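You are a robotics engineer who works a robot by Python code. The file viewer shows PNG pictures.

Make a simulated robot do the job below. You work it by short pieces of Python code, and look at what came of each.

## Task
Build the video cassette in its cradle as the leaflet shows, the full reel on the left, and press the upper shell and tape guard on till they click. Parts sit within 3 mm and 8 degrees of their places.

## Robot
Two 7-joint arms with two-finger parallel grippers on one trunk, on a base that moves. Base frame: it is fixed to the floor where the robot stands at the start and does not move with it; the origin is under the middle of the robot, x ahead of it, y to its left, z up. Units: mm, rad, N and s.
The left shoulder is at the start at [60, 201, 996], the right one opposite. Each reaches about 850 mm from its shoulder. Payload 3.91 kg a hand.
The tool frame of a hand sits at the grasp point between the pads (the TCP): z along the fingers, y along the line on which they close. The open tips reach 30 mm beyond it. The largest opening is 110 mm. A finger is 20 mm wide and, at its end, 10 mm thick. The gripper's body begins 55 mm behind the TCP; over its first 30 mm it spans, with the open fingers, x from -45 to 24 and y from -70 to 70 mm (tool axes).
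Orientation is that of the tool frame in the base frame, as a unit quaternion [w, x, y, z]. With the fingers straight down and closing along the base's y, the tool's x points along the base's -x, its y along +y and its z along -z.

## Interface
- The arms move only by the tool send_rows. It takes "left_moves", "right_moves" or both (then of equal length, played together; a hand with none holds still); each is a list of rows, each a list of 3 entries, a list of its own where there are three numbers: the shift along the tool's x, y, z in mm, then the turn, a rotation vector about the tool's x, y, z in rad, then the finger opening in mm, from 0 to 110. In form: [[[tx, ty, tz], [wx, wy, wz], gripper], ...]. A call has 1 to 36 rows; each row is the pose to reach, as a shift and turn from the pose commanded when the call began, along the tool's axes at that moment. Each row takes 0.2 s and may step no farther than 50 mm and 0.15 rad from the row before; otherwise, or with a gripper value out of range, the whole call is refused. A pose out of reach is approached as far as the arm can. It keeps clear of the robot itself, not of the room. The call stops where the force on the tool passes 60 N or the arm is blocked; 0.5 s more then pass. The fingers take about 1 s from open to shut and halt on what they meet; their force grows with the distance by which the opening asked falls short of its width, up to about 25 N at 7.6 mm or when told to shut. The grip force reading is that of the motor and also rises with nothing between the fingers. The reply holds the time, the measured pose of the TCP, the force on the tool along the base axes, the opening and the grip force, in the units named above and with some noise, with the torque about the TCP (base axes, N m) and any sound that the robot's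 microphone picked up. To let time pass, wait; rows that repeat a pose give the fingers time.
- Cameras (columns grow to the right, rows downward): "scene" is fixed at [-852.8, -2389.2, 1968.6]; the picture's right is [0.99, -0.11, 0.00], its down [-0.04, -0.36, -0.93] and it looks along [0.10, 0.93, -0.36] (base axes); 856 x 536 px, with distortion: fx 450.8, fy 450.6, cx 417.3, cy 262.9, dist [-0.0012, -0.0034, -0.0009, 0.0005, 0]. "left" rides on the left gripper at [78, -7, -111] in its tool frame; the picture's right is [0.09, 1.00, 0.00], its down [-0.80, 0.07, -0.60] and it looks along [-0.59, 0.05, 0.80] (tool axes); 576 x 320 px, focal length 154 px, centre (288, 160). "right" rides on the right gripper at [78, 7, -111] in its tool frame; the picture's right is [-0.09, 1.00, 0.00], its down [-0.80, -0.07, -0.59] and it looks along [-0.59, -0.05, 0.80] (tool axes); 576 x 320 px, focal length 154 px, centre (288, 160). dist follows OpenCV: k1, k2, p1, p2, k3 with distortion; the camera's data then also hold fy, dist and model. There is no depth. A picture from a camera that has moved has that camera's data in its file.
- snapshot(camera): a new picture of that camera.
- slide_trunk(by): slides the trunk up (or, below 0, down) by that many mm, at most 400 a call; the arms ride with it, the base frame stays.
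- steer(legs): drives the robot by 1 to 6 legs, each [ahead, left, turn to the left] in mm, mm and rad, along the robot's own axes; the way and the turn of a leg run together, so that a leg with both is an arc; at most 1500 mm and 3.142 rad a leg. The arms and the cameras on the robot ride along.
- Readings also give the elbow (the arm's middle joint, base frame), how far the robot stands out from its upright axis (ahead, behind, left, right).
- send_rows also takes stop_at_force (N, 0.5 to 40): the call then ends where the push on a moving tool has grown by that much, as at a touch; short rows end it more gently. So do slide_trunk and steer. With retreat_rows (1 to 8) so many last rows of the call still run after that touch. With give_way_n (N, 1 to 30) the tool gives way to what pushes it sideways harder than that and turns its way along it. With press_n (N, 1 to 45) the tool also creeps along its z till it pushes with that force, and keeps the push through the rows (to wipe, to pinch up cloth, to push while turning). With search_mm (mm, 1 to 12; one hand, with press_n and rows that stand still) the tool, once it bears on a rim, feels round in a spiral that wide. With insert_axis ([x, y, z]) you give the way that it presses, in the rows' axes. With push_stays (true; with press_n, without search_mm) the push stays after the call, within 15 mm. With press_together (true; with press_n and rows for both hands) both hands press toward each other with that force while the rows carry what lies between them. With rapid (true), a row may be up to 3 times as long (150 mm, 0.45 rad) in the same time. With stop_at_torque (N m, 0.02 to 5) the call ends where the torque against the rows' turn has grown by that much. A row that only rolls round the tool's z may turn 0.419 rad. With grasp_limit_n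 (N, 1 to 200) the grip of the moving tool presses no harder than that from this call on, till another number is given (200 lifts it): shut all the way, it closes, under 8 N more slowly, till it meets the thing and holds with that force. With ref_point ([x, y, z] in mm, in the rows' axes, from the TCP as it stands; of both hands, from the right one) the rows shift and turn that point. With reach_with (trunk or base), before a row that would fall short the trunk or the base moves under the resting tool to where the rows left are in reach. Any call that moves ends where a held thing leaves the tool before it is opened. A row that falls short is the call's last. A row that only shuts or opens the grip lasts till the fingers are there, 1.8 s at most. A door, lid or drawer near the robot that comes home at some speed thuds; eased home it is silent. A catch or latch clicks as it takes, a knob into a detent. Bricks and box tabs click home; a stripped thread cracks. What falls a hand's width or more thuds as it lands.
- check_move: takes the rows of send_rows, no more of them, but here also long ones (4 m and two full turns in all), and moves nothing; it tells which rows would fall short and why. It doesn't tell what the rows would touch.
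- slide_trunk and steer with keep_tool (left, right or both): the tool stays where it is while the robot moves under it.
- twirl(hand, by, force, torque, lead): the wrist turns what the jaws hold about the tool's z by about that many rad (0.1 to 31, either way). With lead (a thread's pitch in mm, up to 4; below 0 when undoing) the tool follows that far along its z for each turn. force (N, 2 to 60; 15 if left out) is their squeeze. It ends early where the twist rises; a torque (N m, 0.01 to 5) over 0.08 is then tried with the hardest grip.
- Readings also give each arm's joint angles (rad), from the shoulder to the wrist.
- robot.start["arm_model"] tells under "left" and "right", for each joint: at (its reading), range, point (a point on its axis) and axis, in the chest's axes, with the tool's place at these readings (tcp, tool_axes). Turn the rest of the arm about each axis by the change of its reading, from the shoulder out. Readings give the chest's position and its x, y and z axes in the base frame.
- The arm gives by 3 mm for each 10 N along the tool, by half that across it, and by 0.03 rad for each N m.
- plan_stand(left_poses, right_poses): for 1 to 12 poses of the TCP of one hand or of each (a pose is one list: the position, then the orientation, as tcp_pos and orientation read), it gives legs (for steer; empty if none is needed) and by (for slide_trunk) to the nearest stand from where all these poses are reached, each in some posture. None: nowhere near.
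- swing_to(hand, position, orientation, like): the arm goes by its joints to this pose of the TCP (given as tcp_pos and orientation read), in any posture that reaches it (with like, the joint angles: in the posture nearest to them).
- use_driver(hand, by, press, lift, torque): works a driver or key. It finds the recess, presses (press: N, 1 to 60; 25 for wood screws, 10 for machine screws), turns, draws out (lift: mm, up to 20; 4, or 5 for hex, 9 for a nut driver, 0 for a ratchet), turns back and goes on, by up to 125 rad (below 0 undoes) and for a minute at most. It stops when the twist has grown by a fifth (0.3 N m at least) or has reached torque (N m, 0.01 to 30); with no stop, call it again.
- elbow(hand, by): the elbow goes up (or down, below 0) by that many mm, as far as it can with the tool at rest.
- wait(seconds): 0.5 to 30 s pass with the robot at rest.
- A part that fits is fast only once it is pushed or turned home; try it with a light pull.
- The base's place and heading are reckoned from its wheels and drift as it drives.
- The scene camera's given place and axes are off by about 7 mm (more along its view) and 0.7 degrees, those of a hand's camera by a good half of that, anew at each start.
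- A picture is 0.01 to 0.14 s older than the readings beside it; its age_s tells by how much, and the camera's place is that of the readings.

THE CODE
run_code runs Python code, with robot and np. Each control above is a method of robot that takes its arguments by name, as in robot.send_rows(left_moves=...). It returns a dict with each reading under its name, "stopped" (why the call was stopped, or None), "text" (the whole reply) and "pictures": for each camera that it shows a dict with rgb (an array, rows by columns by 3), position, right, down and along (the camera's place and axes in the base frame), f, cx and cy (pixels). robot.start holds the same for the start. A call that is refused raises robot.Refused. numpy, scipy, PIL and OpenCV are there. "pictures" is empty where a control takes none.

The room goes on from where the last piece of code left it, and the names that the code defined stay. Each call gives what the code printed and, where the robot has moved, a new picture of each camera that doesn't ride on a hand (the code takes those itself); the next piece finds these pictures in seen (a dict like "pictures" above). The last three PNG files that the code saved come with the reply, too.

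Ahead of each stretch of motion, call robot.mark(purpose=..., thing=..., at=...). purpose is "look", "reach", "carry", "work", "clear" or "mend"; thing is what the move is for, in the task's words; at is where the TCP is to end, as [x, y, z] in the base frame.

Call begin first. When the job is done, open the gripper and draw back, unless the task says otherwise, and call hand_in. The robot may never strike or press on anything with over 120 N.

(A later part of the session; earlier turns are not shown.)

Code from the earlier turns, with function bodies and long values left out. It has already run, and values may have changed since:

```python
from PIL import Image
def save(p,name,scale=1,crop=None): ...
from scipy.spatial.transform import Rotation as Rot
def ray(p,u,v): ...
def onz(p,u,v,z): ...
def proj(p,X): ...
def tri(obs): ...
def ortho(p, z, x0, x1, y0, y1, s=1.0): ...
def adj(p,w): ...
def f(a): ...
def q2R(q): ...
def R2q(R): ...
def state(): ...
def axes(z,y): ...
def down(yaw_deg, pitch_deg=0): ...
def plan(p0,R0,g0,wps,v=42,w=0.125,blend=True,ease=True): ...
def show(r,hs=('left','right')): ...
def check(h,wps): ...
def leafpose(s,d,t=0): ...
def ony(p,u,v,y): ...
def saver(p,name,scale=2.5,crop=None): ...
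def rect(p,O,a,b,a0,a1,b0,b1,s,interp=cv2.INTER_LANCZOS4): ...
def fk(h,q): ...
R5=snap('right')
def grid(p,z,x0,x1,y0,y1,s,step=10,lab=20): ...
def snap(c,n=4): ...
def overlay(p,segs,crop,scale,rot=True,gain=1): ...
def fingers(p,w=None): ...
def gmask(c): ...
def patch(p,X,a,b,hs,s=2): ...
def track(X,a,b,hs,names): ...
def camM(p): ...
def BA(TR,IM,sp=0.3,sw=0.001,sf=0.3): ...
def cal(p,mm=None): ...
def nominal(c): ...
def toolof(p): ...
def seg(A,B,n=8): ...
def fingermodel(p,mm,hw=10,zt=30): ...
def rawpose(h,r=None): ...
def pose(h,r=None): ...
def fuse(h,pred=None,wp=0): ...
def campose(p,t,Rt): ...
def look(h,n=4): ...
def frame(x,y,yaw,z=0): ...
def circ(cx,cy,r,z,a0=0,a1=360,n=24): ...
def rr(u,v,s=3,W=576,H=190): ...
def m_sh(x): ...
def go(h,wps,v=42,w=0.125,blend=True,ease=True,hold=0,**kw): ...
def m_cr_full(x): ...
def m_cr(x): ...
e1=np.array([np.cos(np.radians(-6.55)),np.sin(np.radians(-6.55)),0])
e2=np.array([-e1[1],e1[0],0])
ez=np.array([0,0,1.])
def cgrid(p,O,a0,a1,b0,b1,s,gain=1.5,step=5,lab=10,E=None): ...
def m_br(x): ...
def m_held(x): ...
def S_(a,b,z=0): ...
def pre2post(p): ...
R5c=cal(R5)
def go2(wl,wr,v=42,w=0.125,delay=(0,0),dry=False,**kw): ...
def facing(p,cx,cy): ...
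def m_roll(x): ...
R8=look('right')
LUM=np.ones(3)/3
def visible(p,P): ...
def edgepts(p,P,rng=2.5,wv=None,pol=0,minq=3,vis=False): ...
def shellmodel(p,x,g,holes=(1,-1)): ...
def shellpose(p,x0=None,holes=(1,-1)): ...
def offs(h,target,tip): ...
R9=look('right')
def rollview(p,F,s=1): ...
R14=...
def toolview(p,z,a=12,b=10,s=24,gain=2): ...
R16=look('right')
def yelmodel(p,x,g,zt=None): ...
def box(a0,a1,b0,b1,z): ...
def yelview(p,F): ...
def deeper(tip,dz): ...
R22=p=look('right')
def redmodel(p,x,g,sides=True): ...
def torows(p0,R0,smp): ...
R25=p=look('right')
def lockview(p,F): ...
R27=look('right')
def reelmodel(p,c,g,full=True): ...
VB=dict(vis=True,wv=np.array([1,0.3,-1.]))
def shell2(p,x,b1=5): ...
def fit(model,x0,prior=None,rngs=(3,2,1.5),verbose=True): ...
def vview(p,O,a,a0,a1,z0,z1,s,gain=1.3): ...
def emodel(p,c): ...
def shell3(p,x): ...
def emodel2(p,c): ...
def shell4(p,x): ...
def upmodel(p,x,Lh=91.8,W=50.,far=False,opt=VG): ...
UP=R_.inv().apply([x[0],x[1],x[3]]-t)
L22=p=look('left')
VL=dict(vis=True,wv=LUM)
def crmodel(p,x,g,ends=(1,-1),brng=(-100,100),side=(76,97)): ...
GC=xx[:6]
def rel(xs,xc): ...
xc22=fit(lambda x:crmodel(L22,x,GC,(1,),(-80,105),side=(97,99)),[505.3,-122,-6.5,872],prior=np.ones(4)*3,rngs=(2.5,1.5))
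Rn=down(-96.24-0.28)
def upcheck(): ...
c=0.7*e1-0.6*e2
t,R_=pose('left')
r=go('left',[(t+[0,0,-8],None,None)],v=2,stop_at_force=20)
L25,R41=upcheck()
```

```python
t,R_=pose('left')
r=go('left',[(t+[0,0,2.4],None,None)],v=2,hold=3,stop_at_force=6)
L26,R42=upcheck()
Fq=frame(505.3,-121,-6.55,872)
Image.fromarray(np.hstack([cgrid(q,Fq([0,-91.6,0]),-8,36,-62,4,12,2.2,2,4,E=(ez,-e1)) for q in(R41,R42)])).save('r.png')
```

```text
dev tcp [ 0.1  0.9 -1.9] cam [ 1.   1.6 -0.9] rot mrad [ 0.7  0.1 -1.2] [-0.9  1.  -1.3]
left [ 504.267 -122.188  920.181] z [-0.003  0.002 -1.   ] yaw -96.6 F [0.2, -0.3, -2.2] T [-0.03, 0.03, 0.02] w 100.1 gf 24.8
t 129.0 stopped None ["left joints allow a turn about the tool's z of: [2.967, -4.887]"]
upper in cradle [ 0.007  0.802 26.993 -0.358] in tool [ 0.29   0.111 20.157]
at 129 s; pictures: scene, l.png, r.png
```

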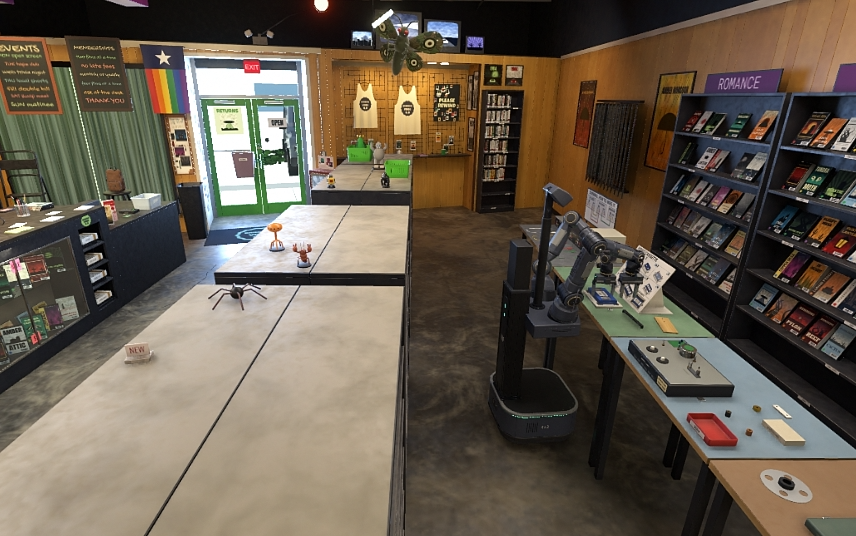

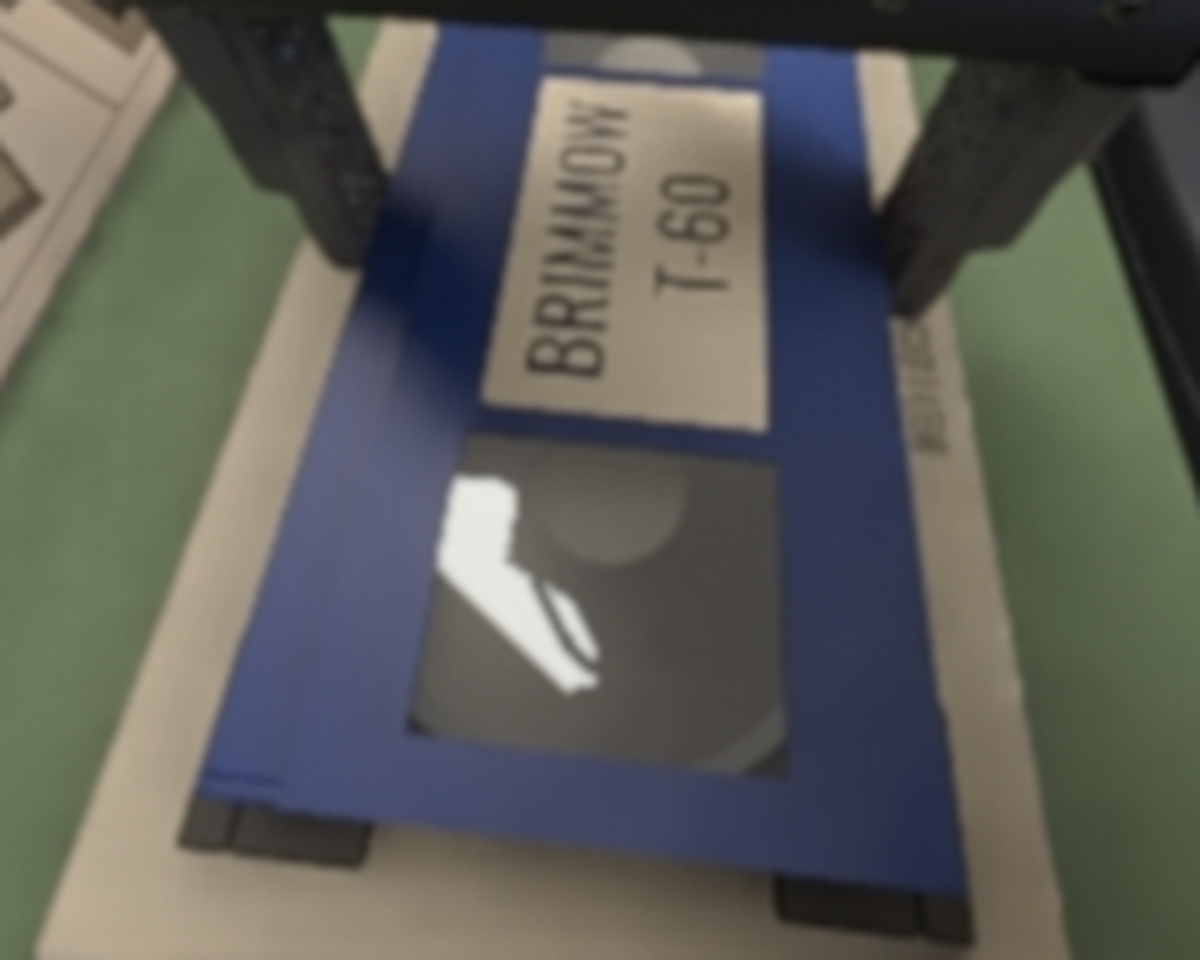

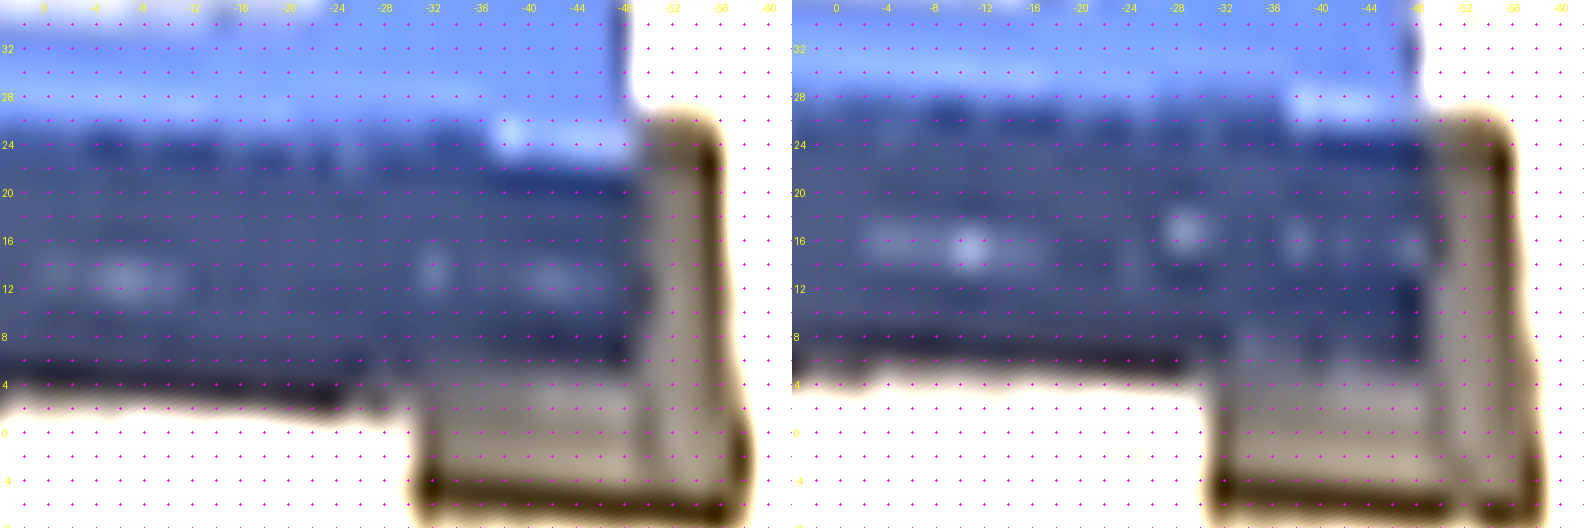

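```python
t,R_=pose('left')
r=go('left',[(t+[0,0,-4]-0.3*e2,None,None)],v=2,stop_at_force=5)
t,R_=pose('left')
robot.mark(purpose='clear',thing='upper shell',at=[555,95,1005])
go('left',[(None,None,110)],ease=False)
L27,R43=upcheck()
def gmodel(p,x,g):
    F=frame(*x);W,Lh,H=g
    cam=Rot.from_euler('z',-x[2],degrees=True).apply(p['position']-[x[0],x[1],x[3]])
    G=dict(vis=True,wv=np.array([0,1.,0]))
    o=[(p,F(seg([W,-Lh+15,0],[W,Lh-15,0],24)),G),(p,F(seg([-W,-Lh+15,-1.8],[-W,Lh-15,-1.8],24)),G)]
    for e in(1,-1):
        o.append((p,F(seg([-W+3,e*Lh,-H if e*cam[1]>Lh else 0],[W-3,e*Lh,-H if e*cam[1]>Lh else 0],5)),G))
    return o
gp=[R8,R14,R16,R27,R43]
xg=fit(lambda x:sum([gmodel(q,x[:4]+[x[7+2*i],x[8+2*i],0,0],x[4:7]) for i,q in enumerate(gp)],[]),[544,-399,-2.3,876,7.5,95,16]+[0]*10,prior=np.array([5,5,3,3,2,3,3]+[.6]*10),rngs=(4,2.5,1.5))
GG=xg[4:7]
a=overlay(R43,[c[1] for c in gmodel(R43,xg[:4],GG)],(220,0,340,150),7,gain=1.5);a.save('a.png')
saver(R5,'b.png',9,(205,0,380,60));saver(R25,'c.png',9,(400,0,576,70))
```

```text
dev tcp [2.2 0.2 1.2] cam [0.2 1.2 2. ] rot mrad [ 0.7 -0.  -0.9] [-1.2 -0.4 -0.1]
left [ 505.429 -121.775  917.811] z [-0.002  0.002 -1.   ] yaw -96.62 F [-0.1, 0.9, -0.3] T [-0.08, 0.04, 0.01] w 100.1 gf 24.9
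t 130.5 stopped stopped in row 4 (left hand): the force on the tool changed by as much as was asked; the commanded pose now lies on the row's line, as far along as the tool got ["left joints allow a turn about the tool's z of: [2.967, -4.887]", "stopped in row 4 (left hand): the force on the tool changed by as much as was asked; the commanded pose now lies on the row's line, as far along as the tool got"]
  dev tcp [ 1.  -0.7 -0.4] cam [-1.   0.4  0.3] rot mrad [ 1.   0.2 -0.4] [-1.   0.4  0.2]
left [ 505.431 -121.813  917.798] z [-0.003  0.002 -1.   ] yaw -96.62 F [-0.8, 0.4, -0.2] T [-0.02, -0.01, -0.02] w 110.2 gf 0.0
t 131.3 stopped None ["left joints allow a turn about the tool's z of: [2.967, -4.887]"]
upper in cradle [-0.019 -0.282 25.32  -0.232] in tool [ 0.792  0.039 20.681]
x [ 548.88 -402.85   -2.31  863.06    7.34   94.27   15.98   -0.33    0.05   -0.28   -2.13    0.81    0.08    0.67   -0.01   -5.4     0.  ] sd [0.99 2.8  0.05 1.67 0.08 1.21 2.91 0.63 0.59 0.63 0.82 0.65 0.6  0.64 0.6  0.88 0.6 ] 
 res [(24, 0.02, 0.1), (24, -0.2, 0.75), None, (2, -1.3, 1.35), (24, 0.02, 0.1), (24, 0.44, 0.72), (2, -0.38, 0.37), (5, 0.01, 0.04), (24, 0.05, 0.09), (23, -0.09, 0.71), (4, 0.01, 0.47), (3, -2.6, 0.05), (19, 0.01, 0.1), (18, 0.01, 0.1), None, None, (21, -0.09, 0.42), (20, 0.16, 0.38), None, None]
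at 131 s; pictures: scene, a.png, b.png, c.png
```

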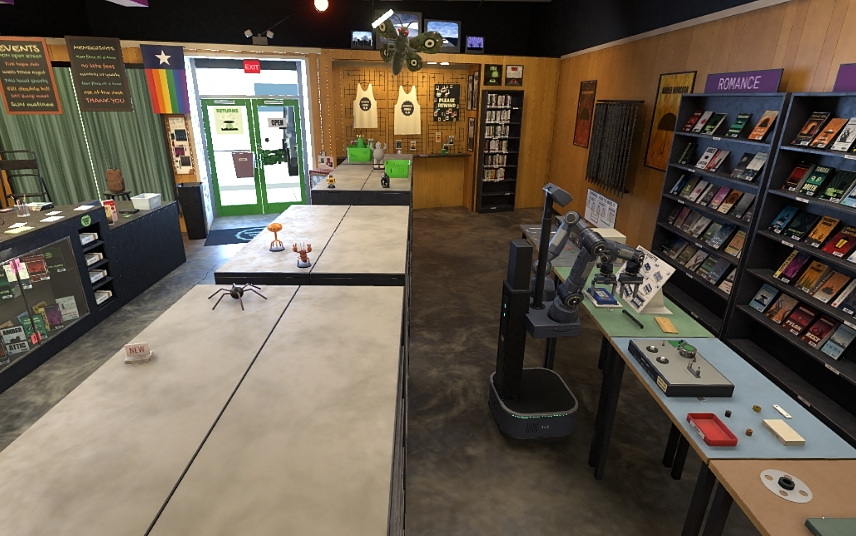

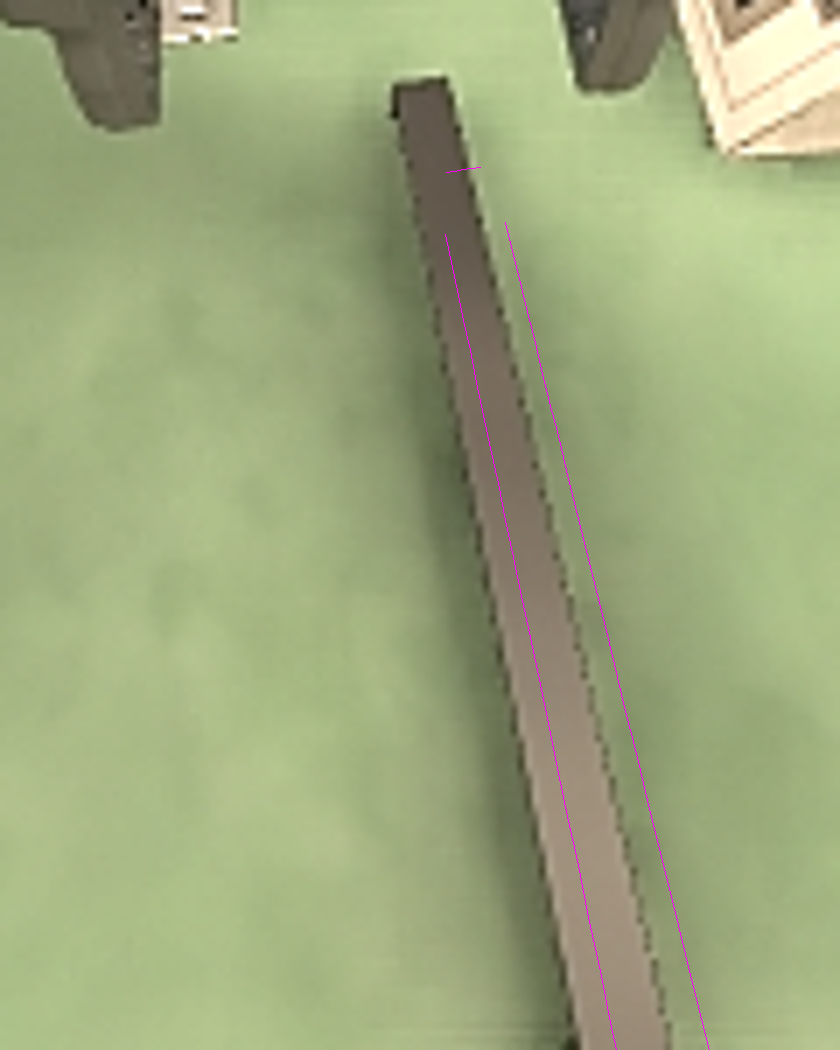

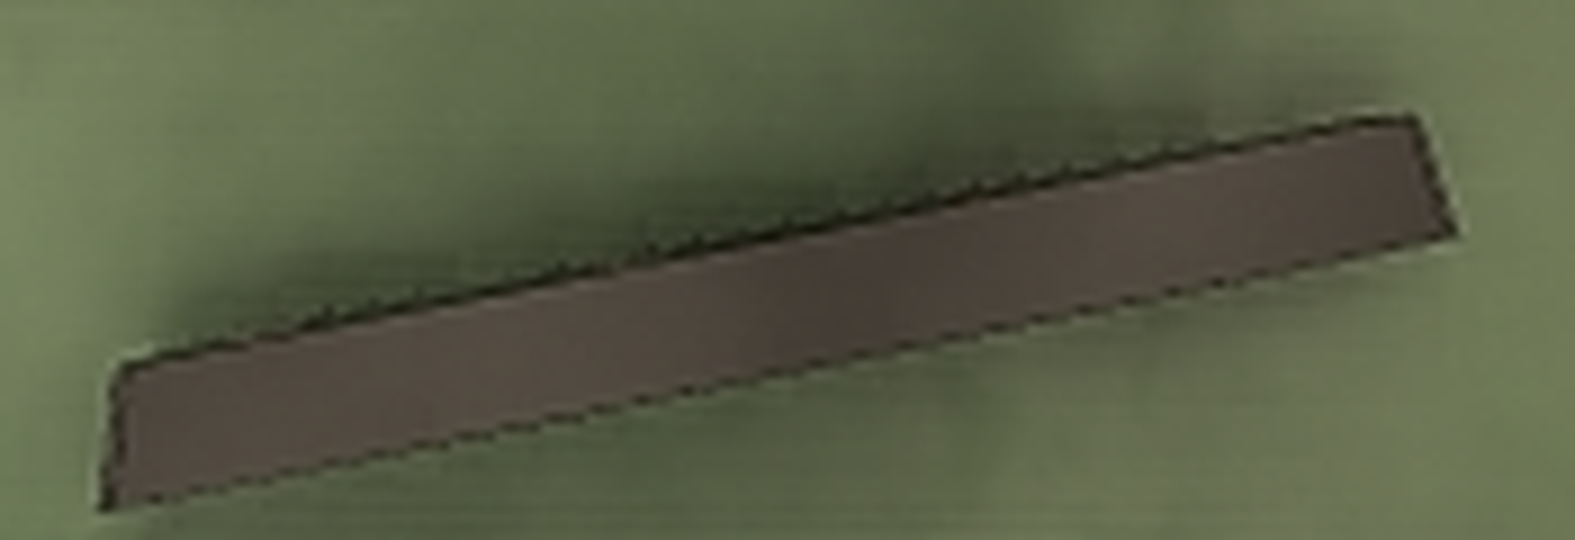

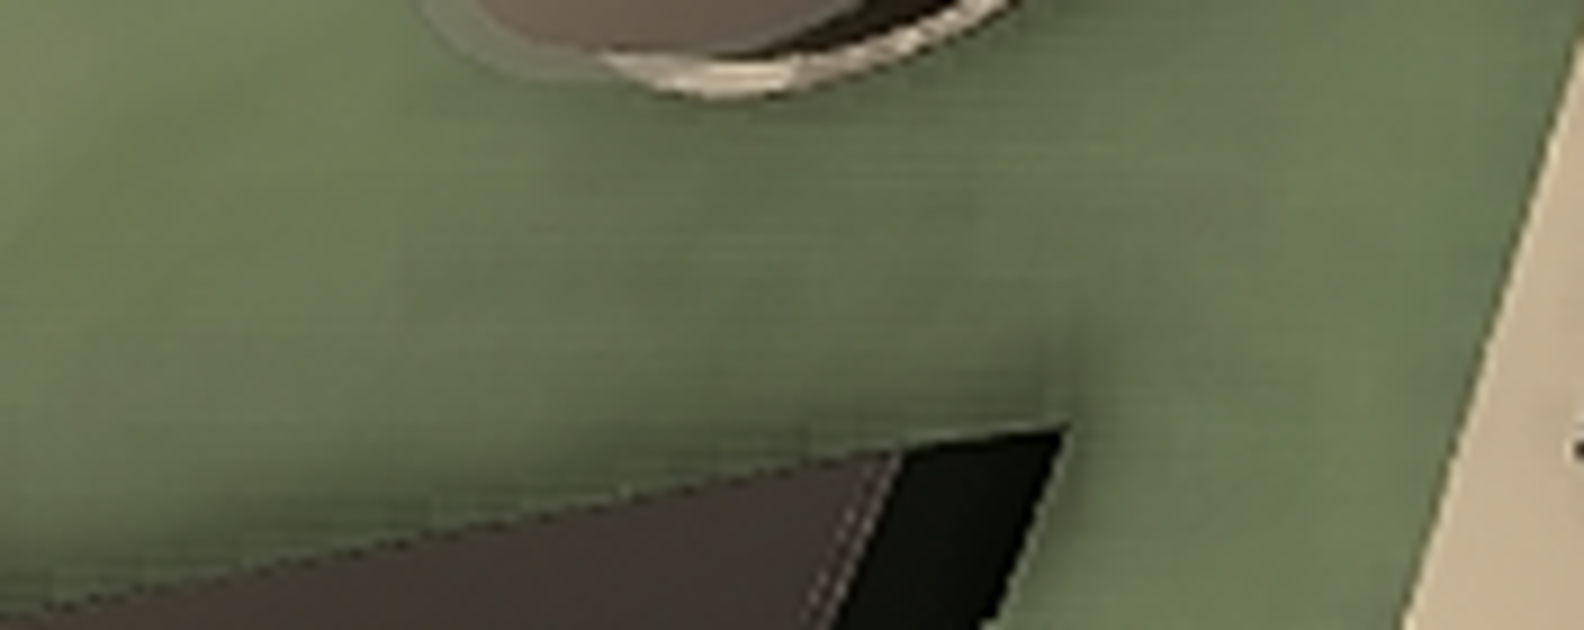

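```python
o5=lambda u,v:(R5c,*rr(u,v,9,380,60));o14=lambda u,v:(R14,*rr(u,v,8,260,170));o8=lambda u,v:(R8,*rr(u,v,12,150,175));o25=lambda u,v:(R25,*rr(u,v,9,576,70));o43=lambda u,v:(R43,*rr(u,v,7,340,150))
K={}
for n,o in dict(LF=[o5(113,365),o14(243,140),o8(375,215),o43(447,76)],LN=[o5(98,513),o14(280,215),o8(472,320),o25(905,448),o43(391,87)],RF=[o5(1418,112),o14(1255,4)],RN=[o5(1460,236),o14(1320,62)],LNb=[o14(244,266),o8(347,390),o25(1070,425)],LFb=[o14(212,193),o8(250,293)]).items():
    K[n],e=tri(o);print(n,K[n],e)
c=np.mean([K[k] for k in('LF','LN','RF','RN')],0)
def gmodel(p,x,g):
    F=frame(*x);W,Lh,H=g
    cam=Rot.from_euler('z',-x[2],degrees=True).apply(p['position']-[x[0],x[1],x[3]])
    G=dict(vis=True,wv=np.array([-1,1.,0]),minq=2)
    o=[(p,F(seg([W,-Lh+15,0],[W,Lh-15,0],24)),G),(p,F(seg([-W,-Lh+25,-1.8*(cam[0]<-W)],[-W,Lh-15,-1.8*(cam[0]<-W)],24)),G)]
    for e in(1,-1):
        o.append((p,F(seg([-W+3,e*Lh,-H if e*cam[1]>Lh else 0],[W-3,e*Lh,-H if e*cam[1]>Lh else 0],5)),dict(vis=True,wv=np.array([0,1.,0]))))
    return o
R5c['w']=110;R5c['tcp']=toolof(R5)
gp=[R5c,R8,R14,R16,R27,R43]
xg=fit(lambda x:sum([gmodel(q,x[:4]+[x[7+2*i],x[8+2*i],0,0],x[4:7]) for i,q in enumerate(gp)],[]),[c[0],c[1],-2.3,c[2],7.2,94,c[2]-K['LNb'][2]]+[0]*12,prior=np.array([2,2,3,1,2,3,3]+[.7]*12),rngs=(3,2,1.5))
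GG=xg[4:7]
E1=Rot.from_euler('z',xg[2],degrees=True).apply([1,0,0]);E2=np.cross(ez,E1)
Image.fromarray(np.hstack([cgrid(q,frame(*xg[:4])([0,GG[1],0]),-20,6,-14,14,20,2.2,1,2,E=(ez,E1)) for q in(R8,R9,R22)])).save('a.png')
```

```text
LF [ 553.162 -290.11   875.999] [array([ 1. , -1.7]), array([-0.1,  0.6]), array([ 0.5, -0.2]), array([-0.5, -0.6])]
LN [ 538.483 -289.796  875.557] [array([ 0.9, -1.9]), array([0. , 0.2]), array([ 0. , -0.3]), array([ 0.9, -1.8]), array([-0.3, -0.4])]
RF [ 546.041 -479.578  874.701] [array([-0.4, -0.5]), array([0.7, 0.3])]
RN [ 532.136 -478.758  875.056] [array([-0., -0.]), array([0., 0.])]
LNb [ 537.77  -287.773  861.107] [array([0.3, 0.3]), array([-0.3, -0.6]), array([ 0.7, -0.6])]
LFb [ 552.905 -289.492  859.548] [array([0. , 0.4]), array([-0.1, -0.4])]
x [ 542.83 -384.75   -2.31  875.03    6.95   94.31   18.27    0.34    0.01    0.49   -3.14   -0.27    0.34   -0.06   -0.86    0.07   -0.     -0.93    2.49] sd [0.45 0.59 0.04 0.55 0.04 0.26 0.47 0.47 0.59 0.39 1.28 0.39 0.73 0.39 0.8  0.39 0.7  0.42 0.67] 
 res [(24, -0.38, 0.31), (24, 0.18, 0.2), (5, 0.01, 0.31), (5, 0.02, 0.04), (24, 0.01, 0.13), (24, -0.04, 0.22), (5, 0.0, 0.04), (3, 0.05, 0.05), (24, 0.08, 0.11), (24, -0.1, 0.25), (5, 0.02, 0.08), (5, -0.04, 0.06), (24, 0.12, 0.13), (24, -0.18, 0.28), (5, 0.01, 0.03), (5, -0.04, 0.03), (18, 0.12, 0.16), (18, -0.13, 0.21), None, None, (23, -0.15, 0.14), (24, 0.12, 0.12), (5, 0.02, 0.06), None]
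at 131 s; pictures: a.png
```

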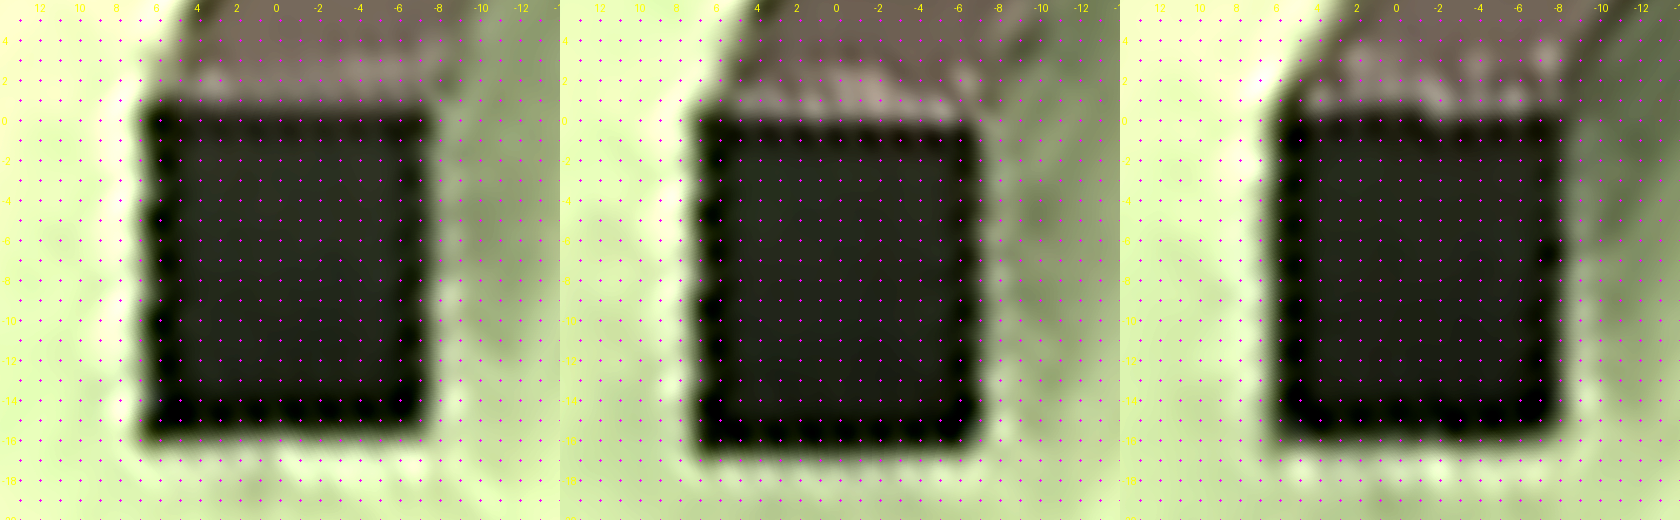

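```python
GG=np.array([7.05,94.4,16.5]);xg=np.array([542.6,-384.5,-2.3,876.3])
t,R_=pose('left')
robot.mark(purpose='reach',thing='tape guard',at=[542.6,-384.5,902])
go2([(t+[0,0,30],None,110),([560,70,1005],None,110)],[([541,-384,945],down(87.7),28),([542.6,-384.5,921],None,28)])
R44=p=look('right');L28=look('left')
x=fit(lambda x:gmodel(p,x,GG),xg,prior=np.array([5,5,2,1.5]),rngs=(4,2,1.5))
overlay(p,[c[1] for c in gmodel(p,x,GG)],(220,0,360,195),6,gain=1.3).save('a.png')
saver(L28,'l.png',8,(210,110,370,195))
```

```text
dev tcp [-3.1  1.3 -0.2] cam [-3.8 -0.3 -0.1] rot mrad [ 1.   0.1 -0.4] [0.3 0.9 2.3]
  dev tcp [ 1.2  1.4 -2.7] cam [-0.  -0.1 -1.4] rot mrad [ 0.1  2.8 -2.3] [ 0.5  1.4 -1.8]
left [ 557.833   70.309 1004.913] z [-0.003  0.002 -1.   ] yaw -96.59 F [0.1, -0.3, 0.7] T [-0.01, 0.01, 0.0] w 110.2 gf 0.1
right [ 542.96  -384.093  919.727] z [-0.001  0.    -1.   ] yaw 87.63 F [0.9, -0.9, -0.2] T [-0.01, -0.01, 0.01] w 27.7 gf 0.0
t 133.7 stopped None ["left joints allow a turn about the tool's z of: [1.745, -4.363]", "right joints allow a turn about the tool's z of: [5.76, -1.745]"]
x [ 541.1  -382.84   -2.45  877.44] sd [0.19 0.15 0.22 1.44] 
 res [(11, -0.05, 0.2), (10, 0.04, 0.09), None, (5, 0.01, 0.16)]
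at 134 s; pictures: scene, a.png, l.png
```

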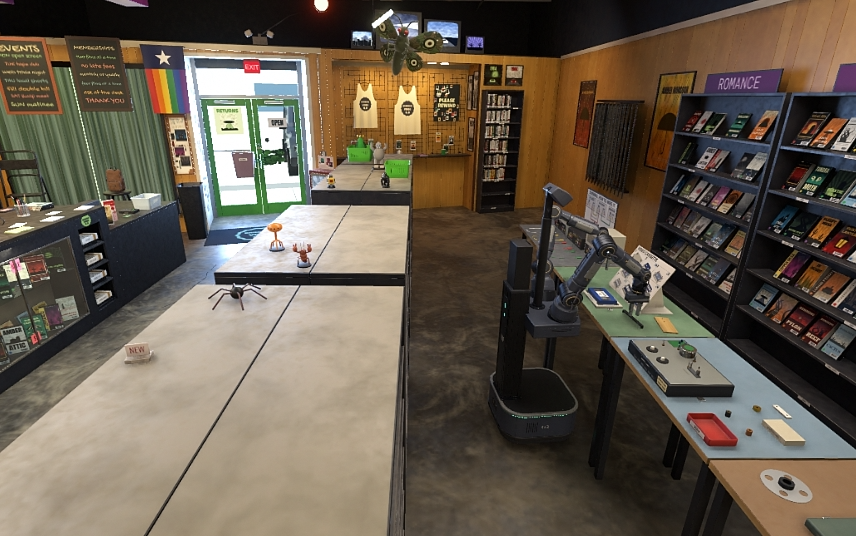

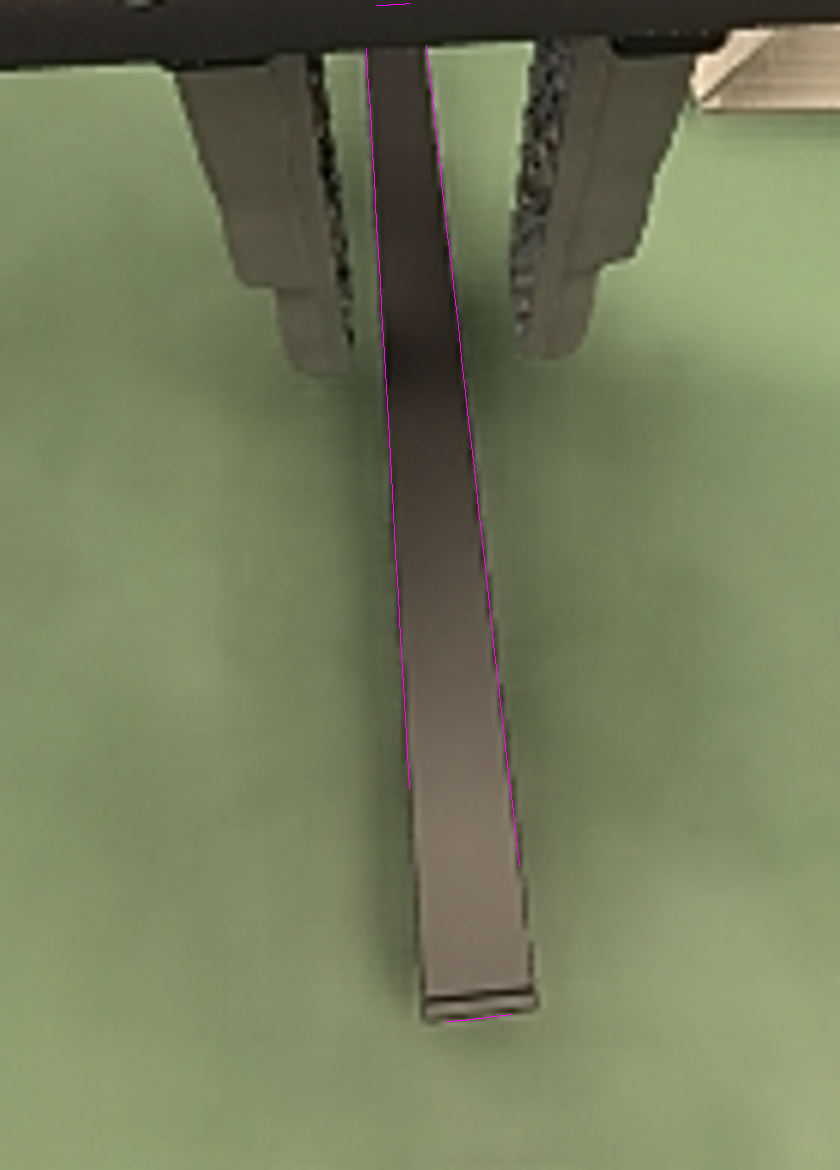

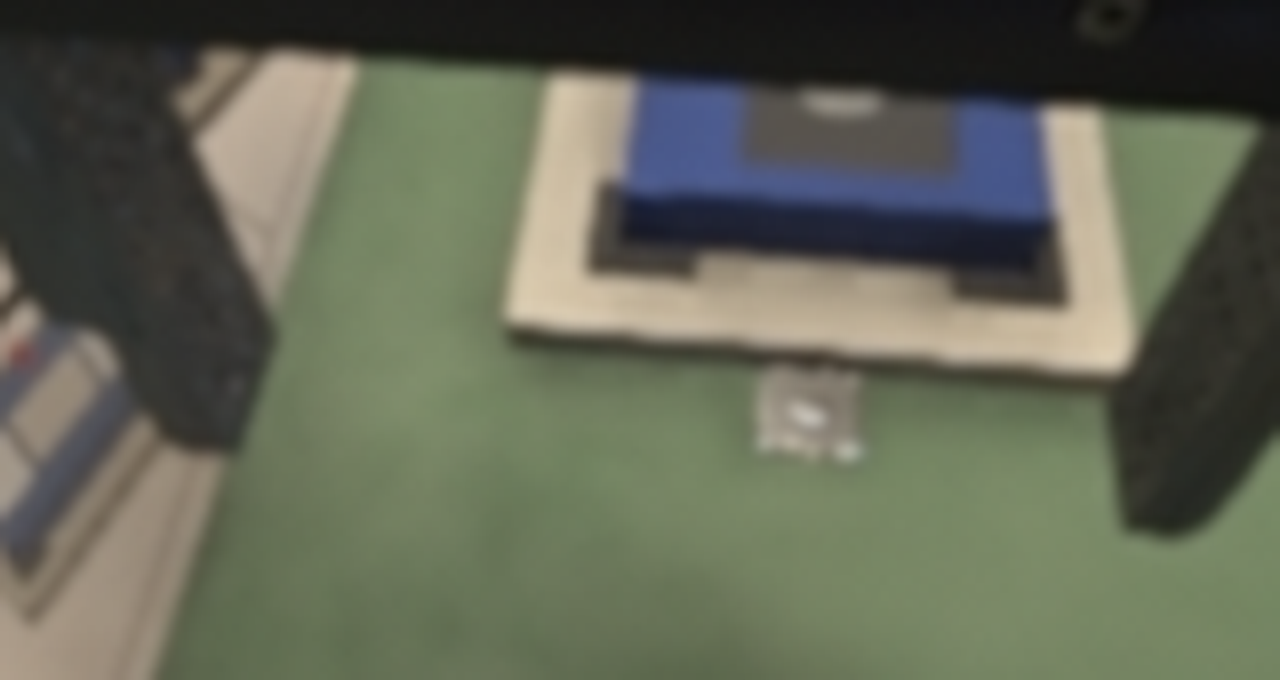

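```python
def gmodel2(p,x,g=None):
    F=frame(*x);W,Lh,H=GG
    G=dict(minq=2)
    return [(p,F(seg([s*W,-Lh+5,0],[s*W,-22,0],24)),G) for s in(1,-1)]+[(p,F(seg([-W+2.5,-Lh,0],[W-2.5,-Lh,0],8)),G)]
go('right',[([x[0],x[1]-.5,902.2],down(x[2]+90),24)],v=10)
p=look('right');x=fit(lambda x:gmodel2(p,x),np.r_[x[:3],876.3],prior=np.array([5,5,2,.3]),rngs=(2.5,1.5))
t,R_=pose('right');print(R_.inv().apply([x[0],x[1],x[3]]-t))
go('right',[(None,None,4)],ease=False)
t,R_=pose('right');R45=p=look('right');x=fit(lambda x:gmodel2(p,x),[t[0],x[1],x[2],876.3],prior=np.array([5,5,2,.3]),rngs=(2.5,1.5))
GT=R_.inv().apply([x[0],x[1],x[3]]-t);print(GT)
overlay(p,[c[1] for c in gmodel2(p,x)],(220,0,360,195),6,gain=1.3).save('a.png')
```

```text
dev tcp [ 0.9 -0.9  0.6] cam [ 0.2 -0.2 -0.6] rot mrad [-1.5 -4.2  3.1] [-1.8 -4.1  0.9]
right [ 541.233 -383.47   902.2  ] z [ 0.001 -0.    -1.   ] yaw 87.58 F [-0.7, -0.3, -0.6] T [-0.05, -0.02, 0.03] w 24.8 gf 0.0
t 134.8 stopped None ["right joints allow a turn about the tool's z of: [5.76, -1.745]"]
x [ 541.48 -381.94   -2.48  876.3 ] sd [0.19 0.1  0.18 0.29] 
 res [(24, 0.15, 0.63), (23, 0.04, 0.49), (8, -0.9, 0.84)]
[-1.552 -0.153 25.903]
  dev tcp [ 0.7 -1.   0.6] cam [-0.1 -0.4 -0.5] rot mrad [-1.1 -3.2  2.6] [-1.2 -2.1  0.3]
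right [ 541.307 -383.645  902.213] z [ 0.002 -0.001 -1.   ] yaw 87.6 F [-0.4, -0.9, -0.3] T [-0.01, -0.02, -0.03] w 13.6 gf 25.1
t 135.6 stopped None ["right joints allow a turn about the tool's z of: [5.76, -1.745]"]
x [ 541.72 -381.36   -2.38  876.35] sd [0.18 0.07 0.17 0.31] 
 res [(24, 0.07, 0.63), (24, 0.14, 0.51), (6, -0.02, 0.08)]
[-2.322 -0.273 25.864]
at 136 s; pictures: scene, a.png
```

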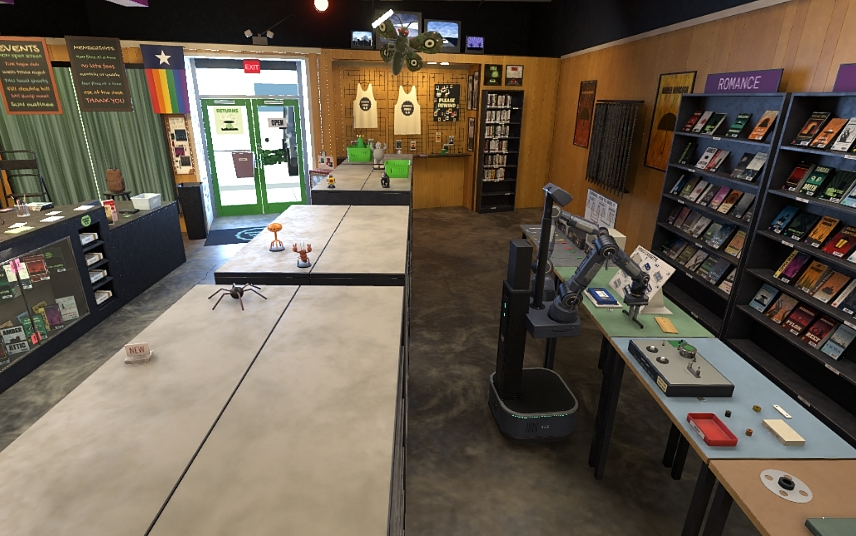

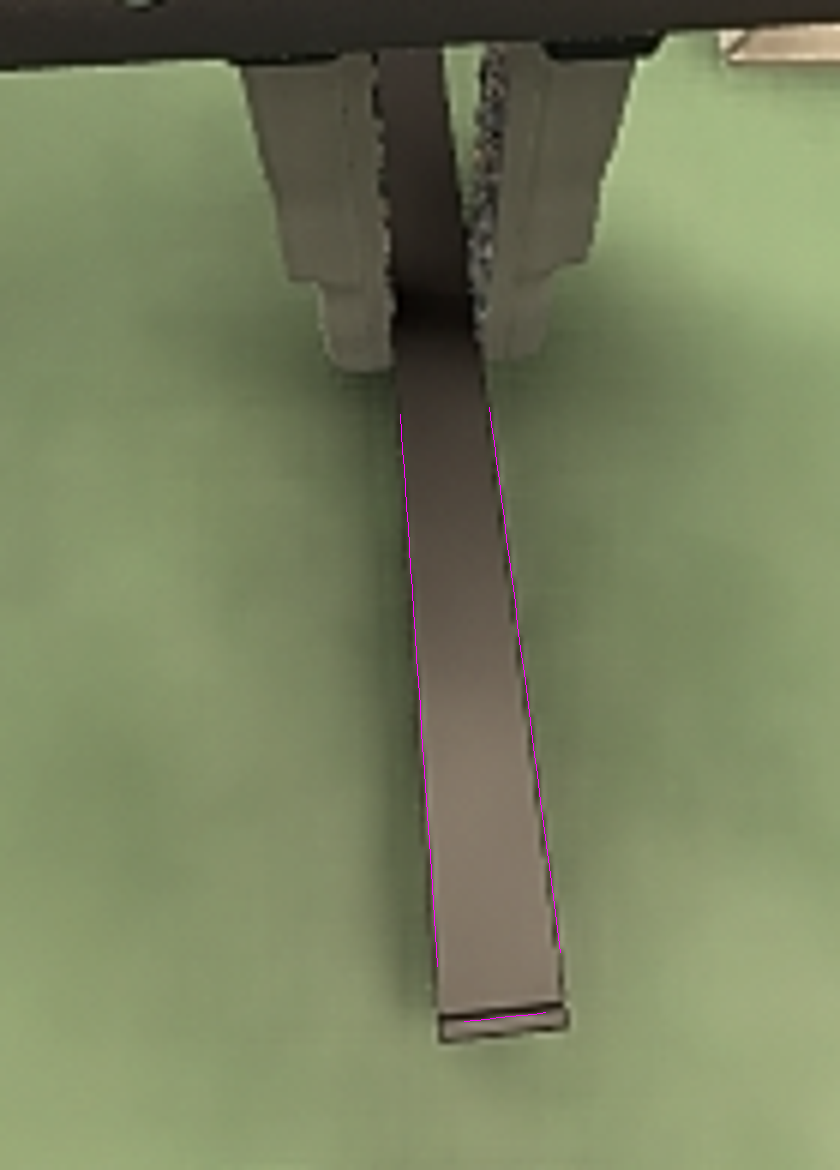

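```python
def gmodel2(p,x,G=dict(minq=2,wv=np.array([-1,1.,0]))):
    F=frame(*x);W,Lh,H=GG
    return [(p,F(seg([s*W,-Lh+5,0],[s*W,-22,0],24)),G) for s in(1,-1)]+[(p,F(seg([-W+2.5,-Lh,0],[W-2.5,-Lh,0],8)),G)]
x=fit(lambda x:gmodel2(p,x),x-[0,1.7,0,0],prior=np.array([5,5,2,.3]),rngs=(2,1.5))
GT=R_.inv().apply([x[0],x[1],x[3]]-t);GYAW=x[2]+90-87.6;print(GT,GYAW)
F=frame(505,-121.3,-6.7,872.3);Rn=down(83.3-GYAW);tg=F([45.6,0,25])-Rn.apply(GT)
robot.mark(purpose='carry',thing='tape guard',at=(tg+[0,0,4.5]).tolist())
go('right',[(t+[0,0,55],None,None),(tg+[-3,-30,42],Rn,None),(tg+[0,0,33],None,None),(tg+[0,0,21],None,None)],v=32)
R46=p=look('right');L29=look('left');t,R_=pose('right')
def guardlines(p):
    t,R_=p['tcp'];return [t+R_.apply(GT+np.array([[20,7.05,0],[94.4,7.05,0],[94.4,-7.05,0],[20,-7.05,0]]))]
overlay(p,guardlines(p),(220,0,460,195),6,gain=1.3).save('a.png')
saver(L29,'l.png',8,(210,110,370,195))
```

```text
x [ 541.25 -382.72   -2.33  876.48] sd [0.14 0.06 0.12 0.36] 
 res [(24, -0.07, 0.18), (24, 0.03, 0.19), (8, 0.0, 0.06)]
[-0.938  0.137 25.73 ] 0.07129388718549023
  dev tcp [-0.4 -0.9  0.5] cam [ 0.2 -0.8  0.6] rot mrad [1.5 1.3 5. ] [2.7 1.3 1.6]
right [ 550.262 -128.052  944.322] z [-0.001  0.001 -1.   ] yaw 83.34 F [0.0, 0.4, 0.7] T [0.03, 0.01, 0.02] w 13.6 gf 24.9
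t 139.2 stopped None ["right joints allow a turn about the tool's z of: [4.887, -2.967]"]
at 139 s; pictures: scene, a.png, l.png
```

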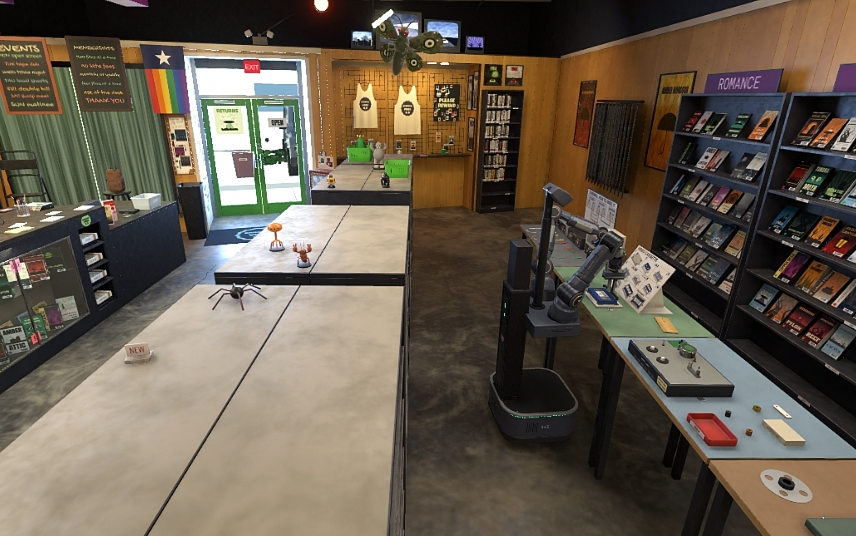

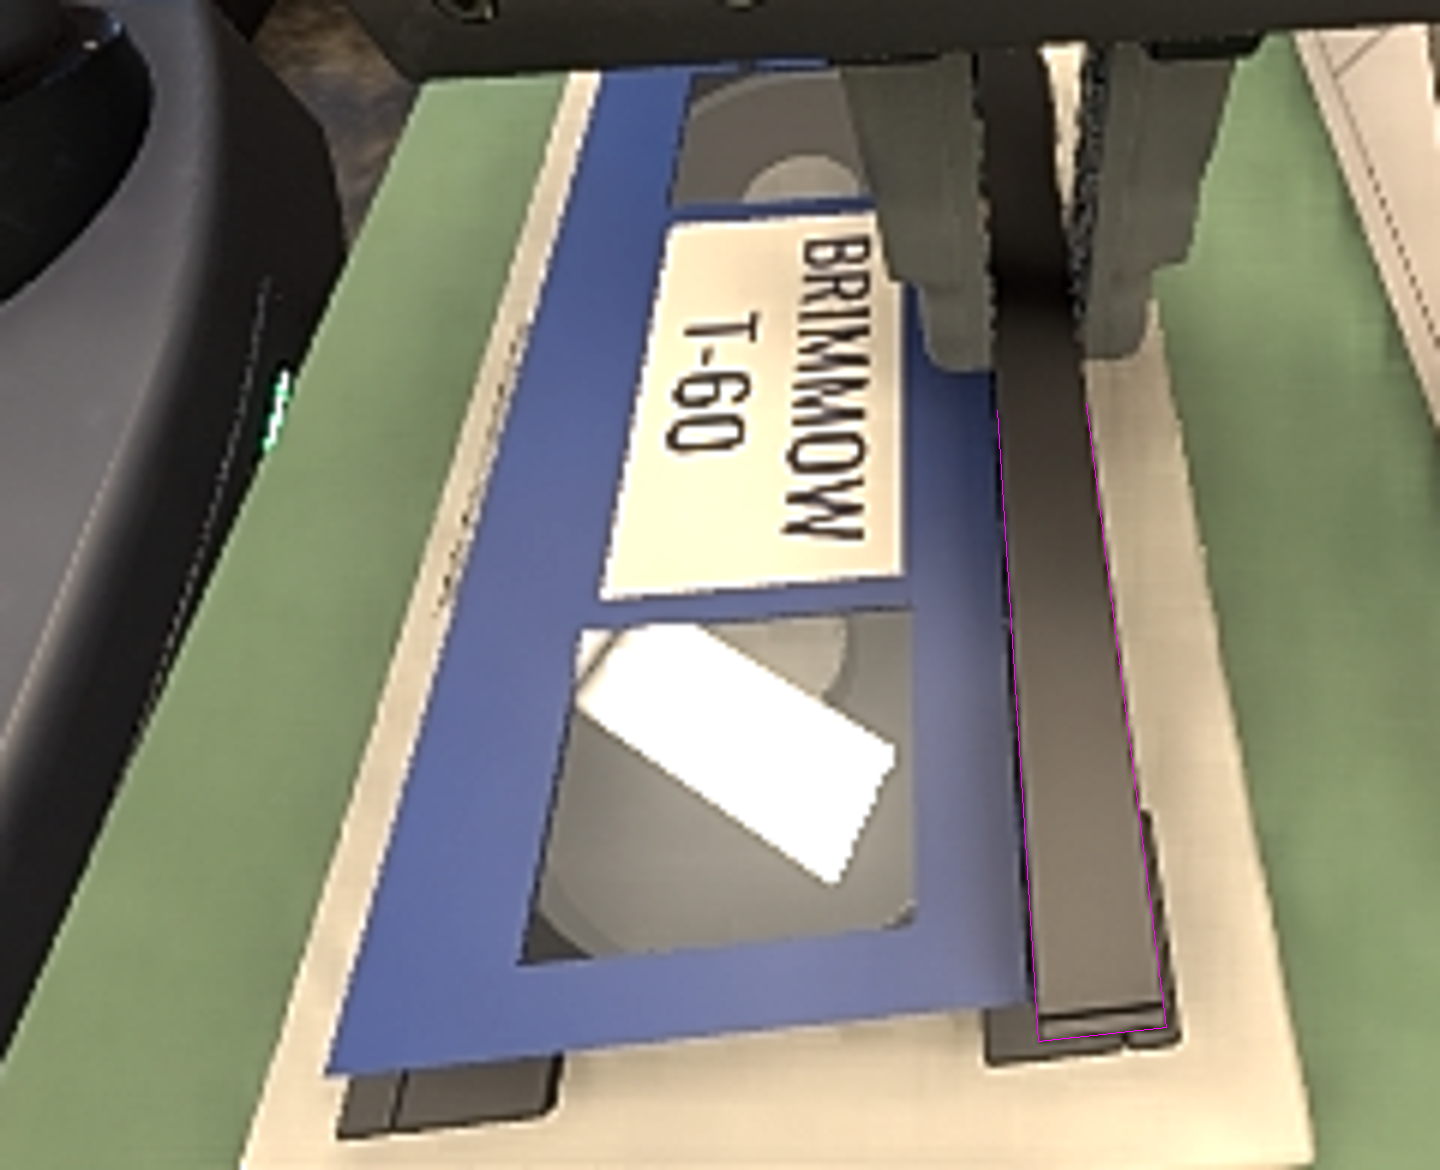

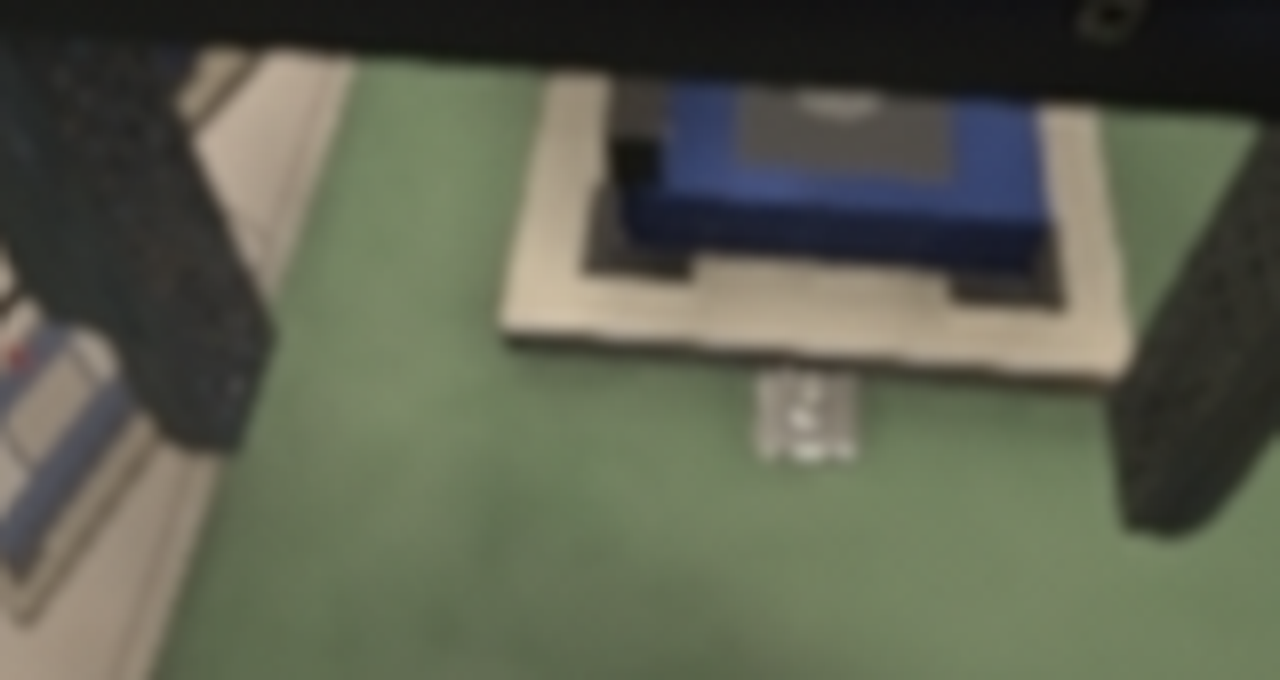

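```python
def labmodel(p,F,l):
    a0,a1,hb=l
    return [(p,F(seg([a0,-34,0.2],[a0,34,0.2],14)),VL),(p,F(seg([a1,-34,0.2],[a1,34,0.2],14)),VL)]+[(p,F(seg([a0+3,s*hb,0.2],[a1-3,s*hb,0.2],12)),VL) for s in(1,-1)]
for q in(L22,L27):
    tt,RR=q['tcp'];x_=fit(lambda x:upmodel(q,x,91.7,opt=VB),np.r_[(tt+RR.apply(UP))[:2],-6.7,tt[2]-20],prior=np.ones(4)*5,rngs=(2,1.5),verbose=False)
    fit(lambda l:labmodel(q,frame(x_[0],x_[1]+l[3],x_[2]+l[4],x_[3]),l[:3]),[-27.3,22.7,37.5,0,0],prior=np.ones(5)*3,rngs=(2,1.3))
def topmodel(p,x,l):
    F=frame(*x)
    return [(p,F(seg([-50,-88,0],[-50,80,0],30)),VB),(p,F(seg([-26,-92,0],[28,-92,0],20)),VB)]+labmodel(p,F,l)
p=R46
xt=fit(lambda x:topmodel(p,x[:4],x[4:]),[505,-121.3,-6.7,897.3,-27,22.7,37.5],prior=np.array([5,5,1,2,.3,.3,2]),rngs=(3,2,1.3))
def gcheck(p,xt):
    t,R_=p['tcp'];g=t+R_.apply(GT);M=R_.as_matrix();yaw=np.degrees(np.arctan2(-M[0,1],M[1,1]))-90+GYAW
    F=frame(*xt[:4]);Q=Rot.from_euler('z',-xt[2],degrees=True);O=F([0,0,0])
    print('guard top centre',Q.apply(g-O),'yaw',round(yaw-xt[2],2),'right end',Q.apply(t+R_.apply(GT+[94.4,0,0])-O),'left end',Q.apply(t+R_.apply(GT-[94.4,0,0])-O))
    return Q.apply(g-O),yaw-xt[2]
g,dy=gcheck(p,xt)
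F=frame(*xt[:4]);E1=F([1,0,0])-F([0,0,0]);E2=F([0,1,0])-F([0,0,0])
Image.fromarray(np.hstack([cgrid(p,F([0,0,z]),24,62,-104,-80,24,1.6,1,2,E=(E1,E2)) for z in(0,g[2])])).save('a.png')
```

```text
x [-27.52  21.64  37.63  -0.78  -0.17] sd [0.08 0.07 0.08 0.08 0.12] 
 res [(14, 0.01, 0.1), (14, -0.03, 0.07), (12, 0.02, 0.1), (12, 0.01, 0.11)]
x [-27.49  21.69  37.67  -0.86  -0.01] sd [0.08 0.08 0.08 0.08 0.14] 
 res [(14, 0.01, 0.12), (14, -0.01, 0.08), (12, 0.0, 0.11), (12, -0.02, 0.13)]
x [ 504.76 -122.13   -6.8   897.2   -26.7    21.3    37.16] sd [0.12 0.04 0.06 0.18 0.12 0.15 0.08] 
 res [(29, 0.0, 0.07), (20, 0.0, 0.28), (14, -0.05, 0.12), (6, 0.01, 0.02), (8, 0.02, 0.13), (12, -0.01, 0.09)]
guard top centre [45.72   0.47  21.391] yaw 0.2 right end [ 45.938 -93.93   21.288] left end [45.502 94.869 21.494]
at 139 s; pictures: a.png
```

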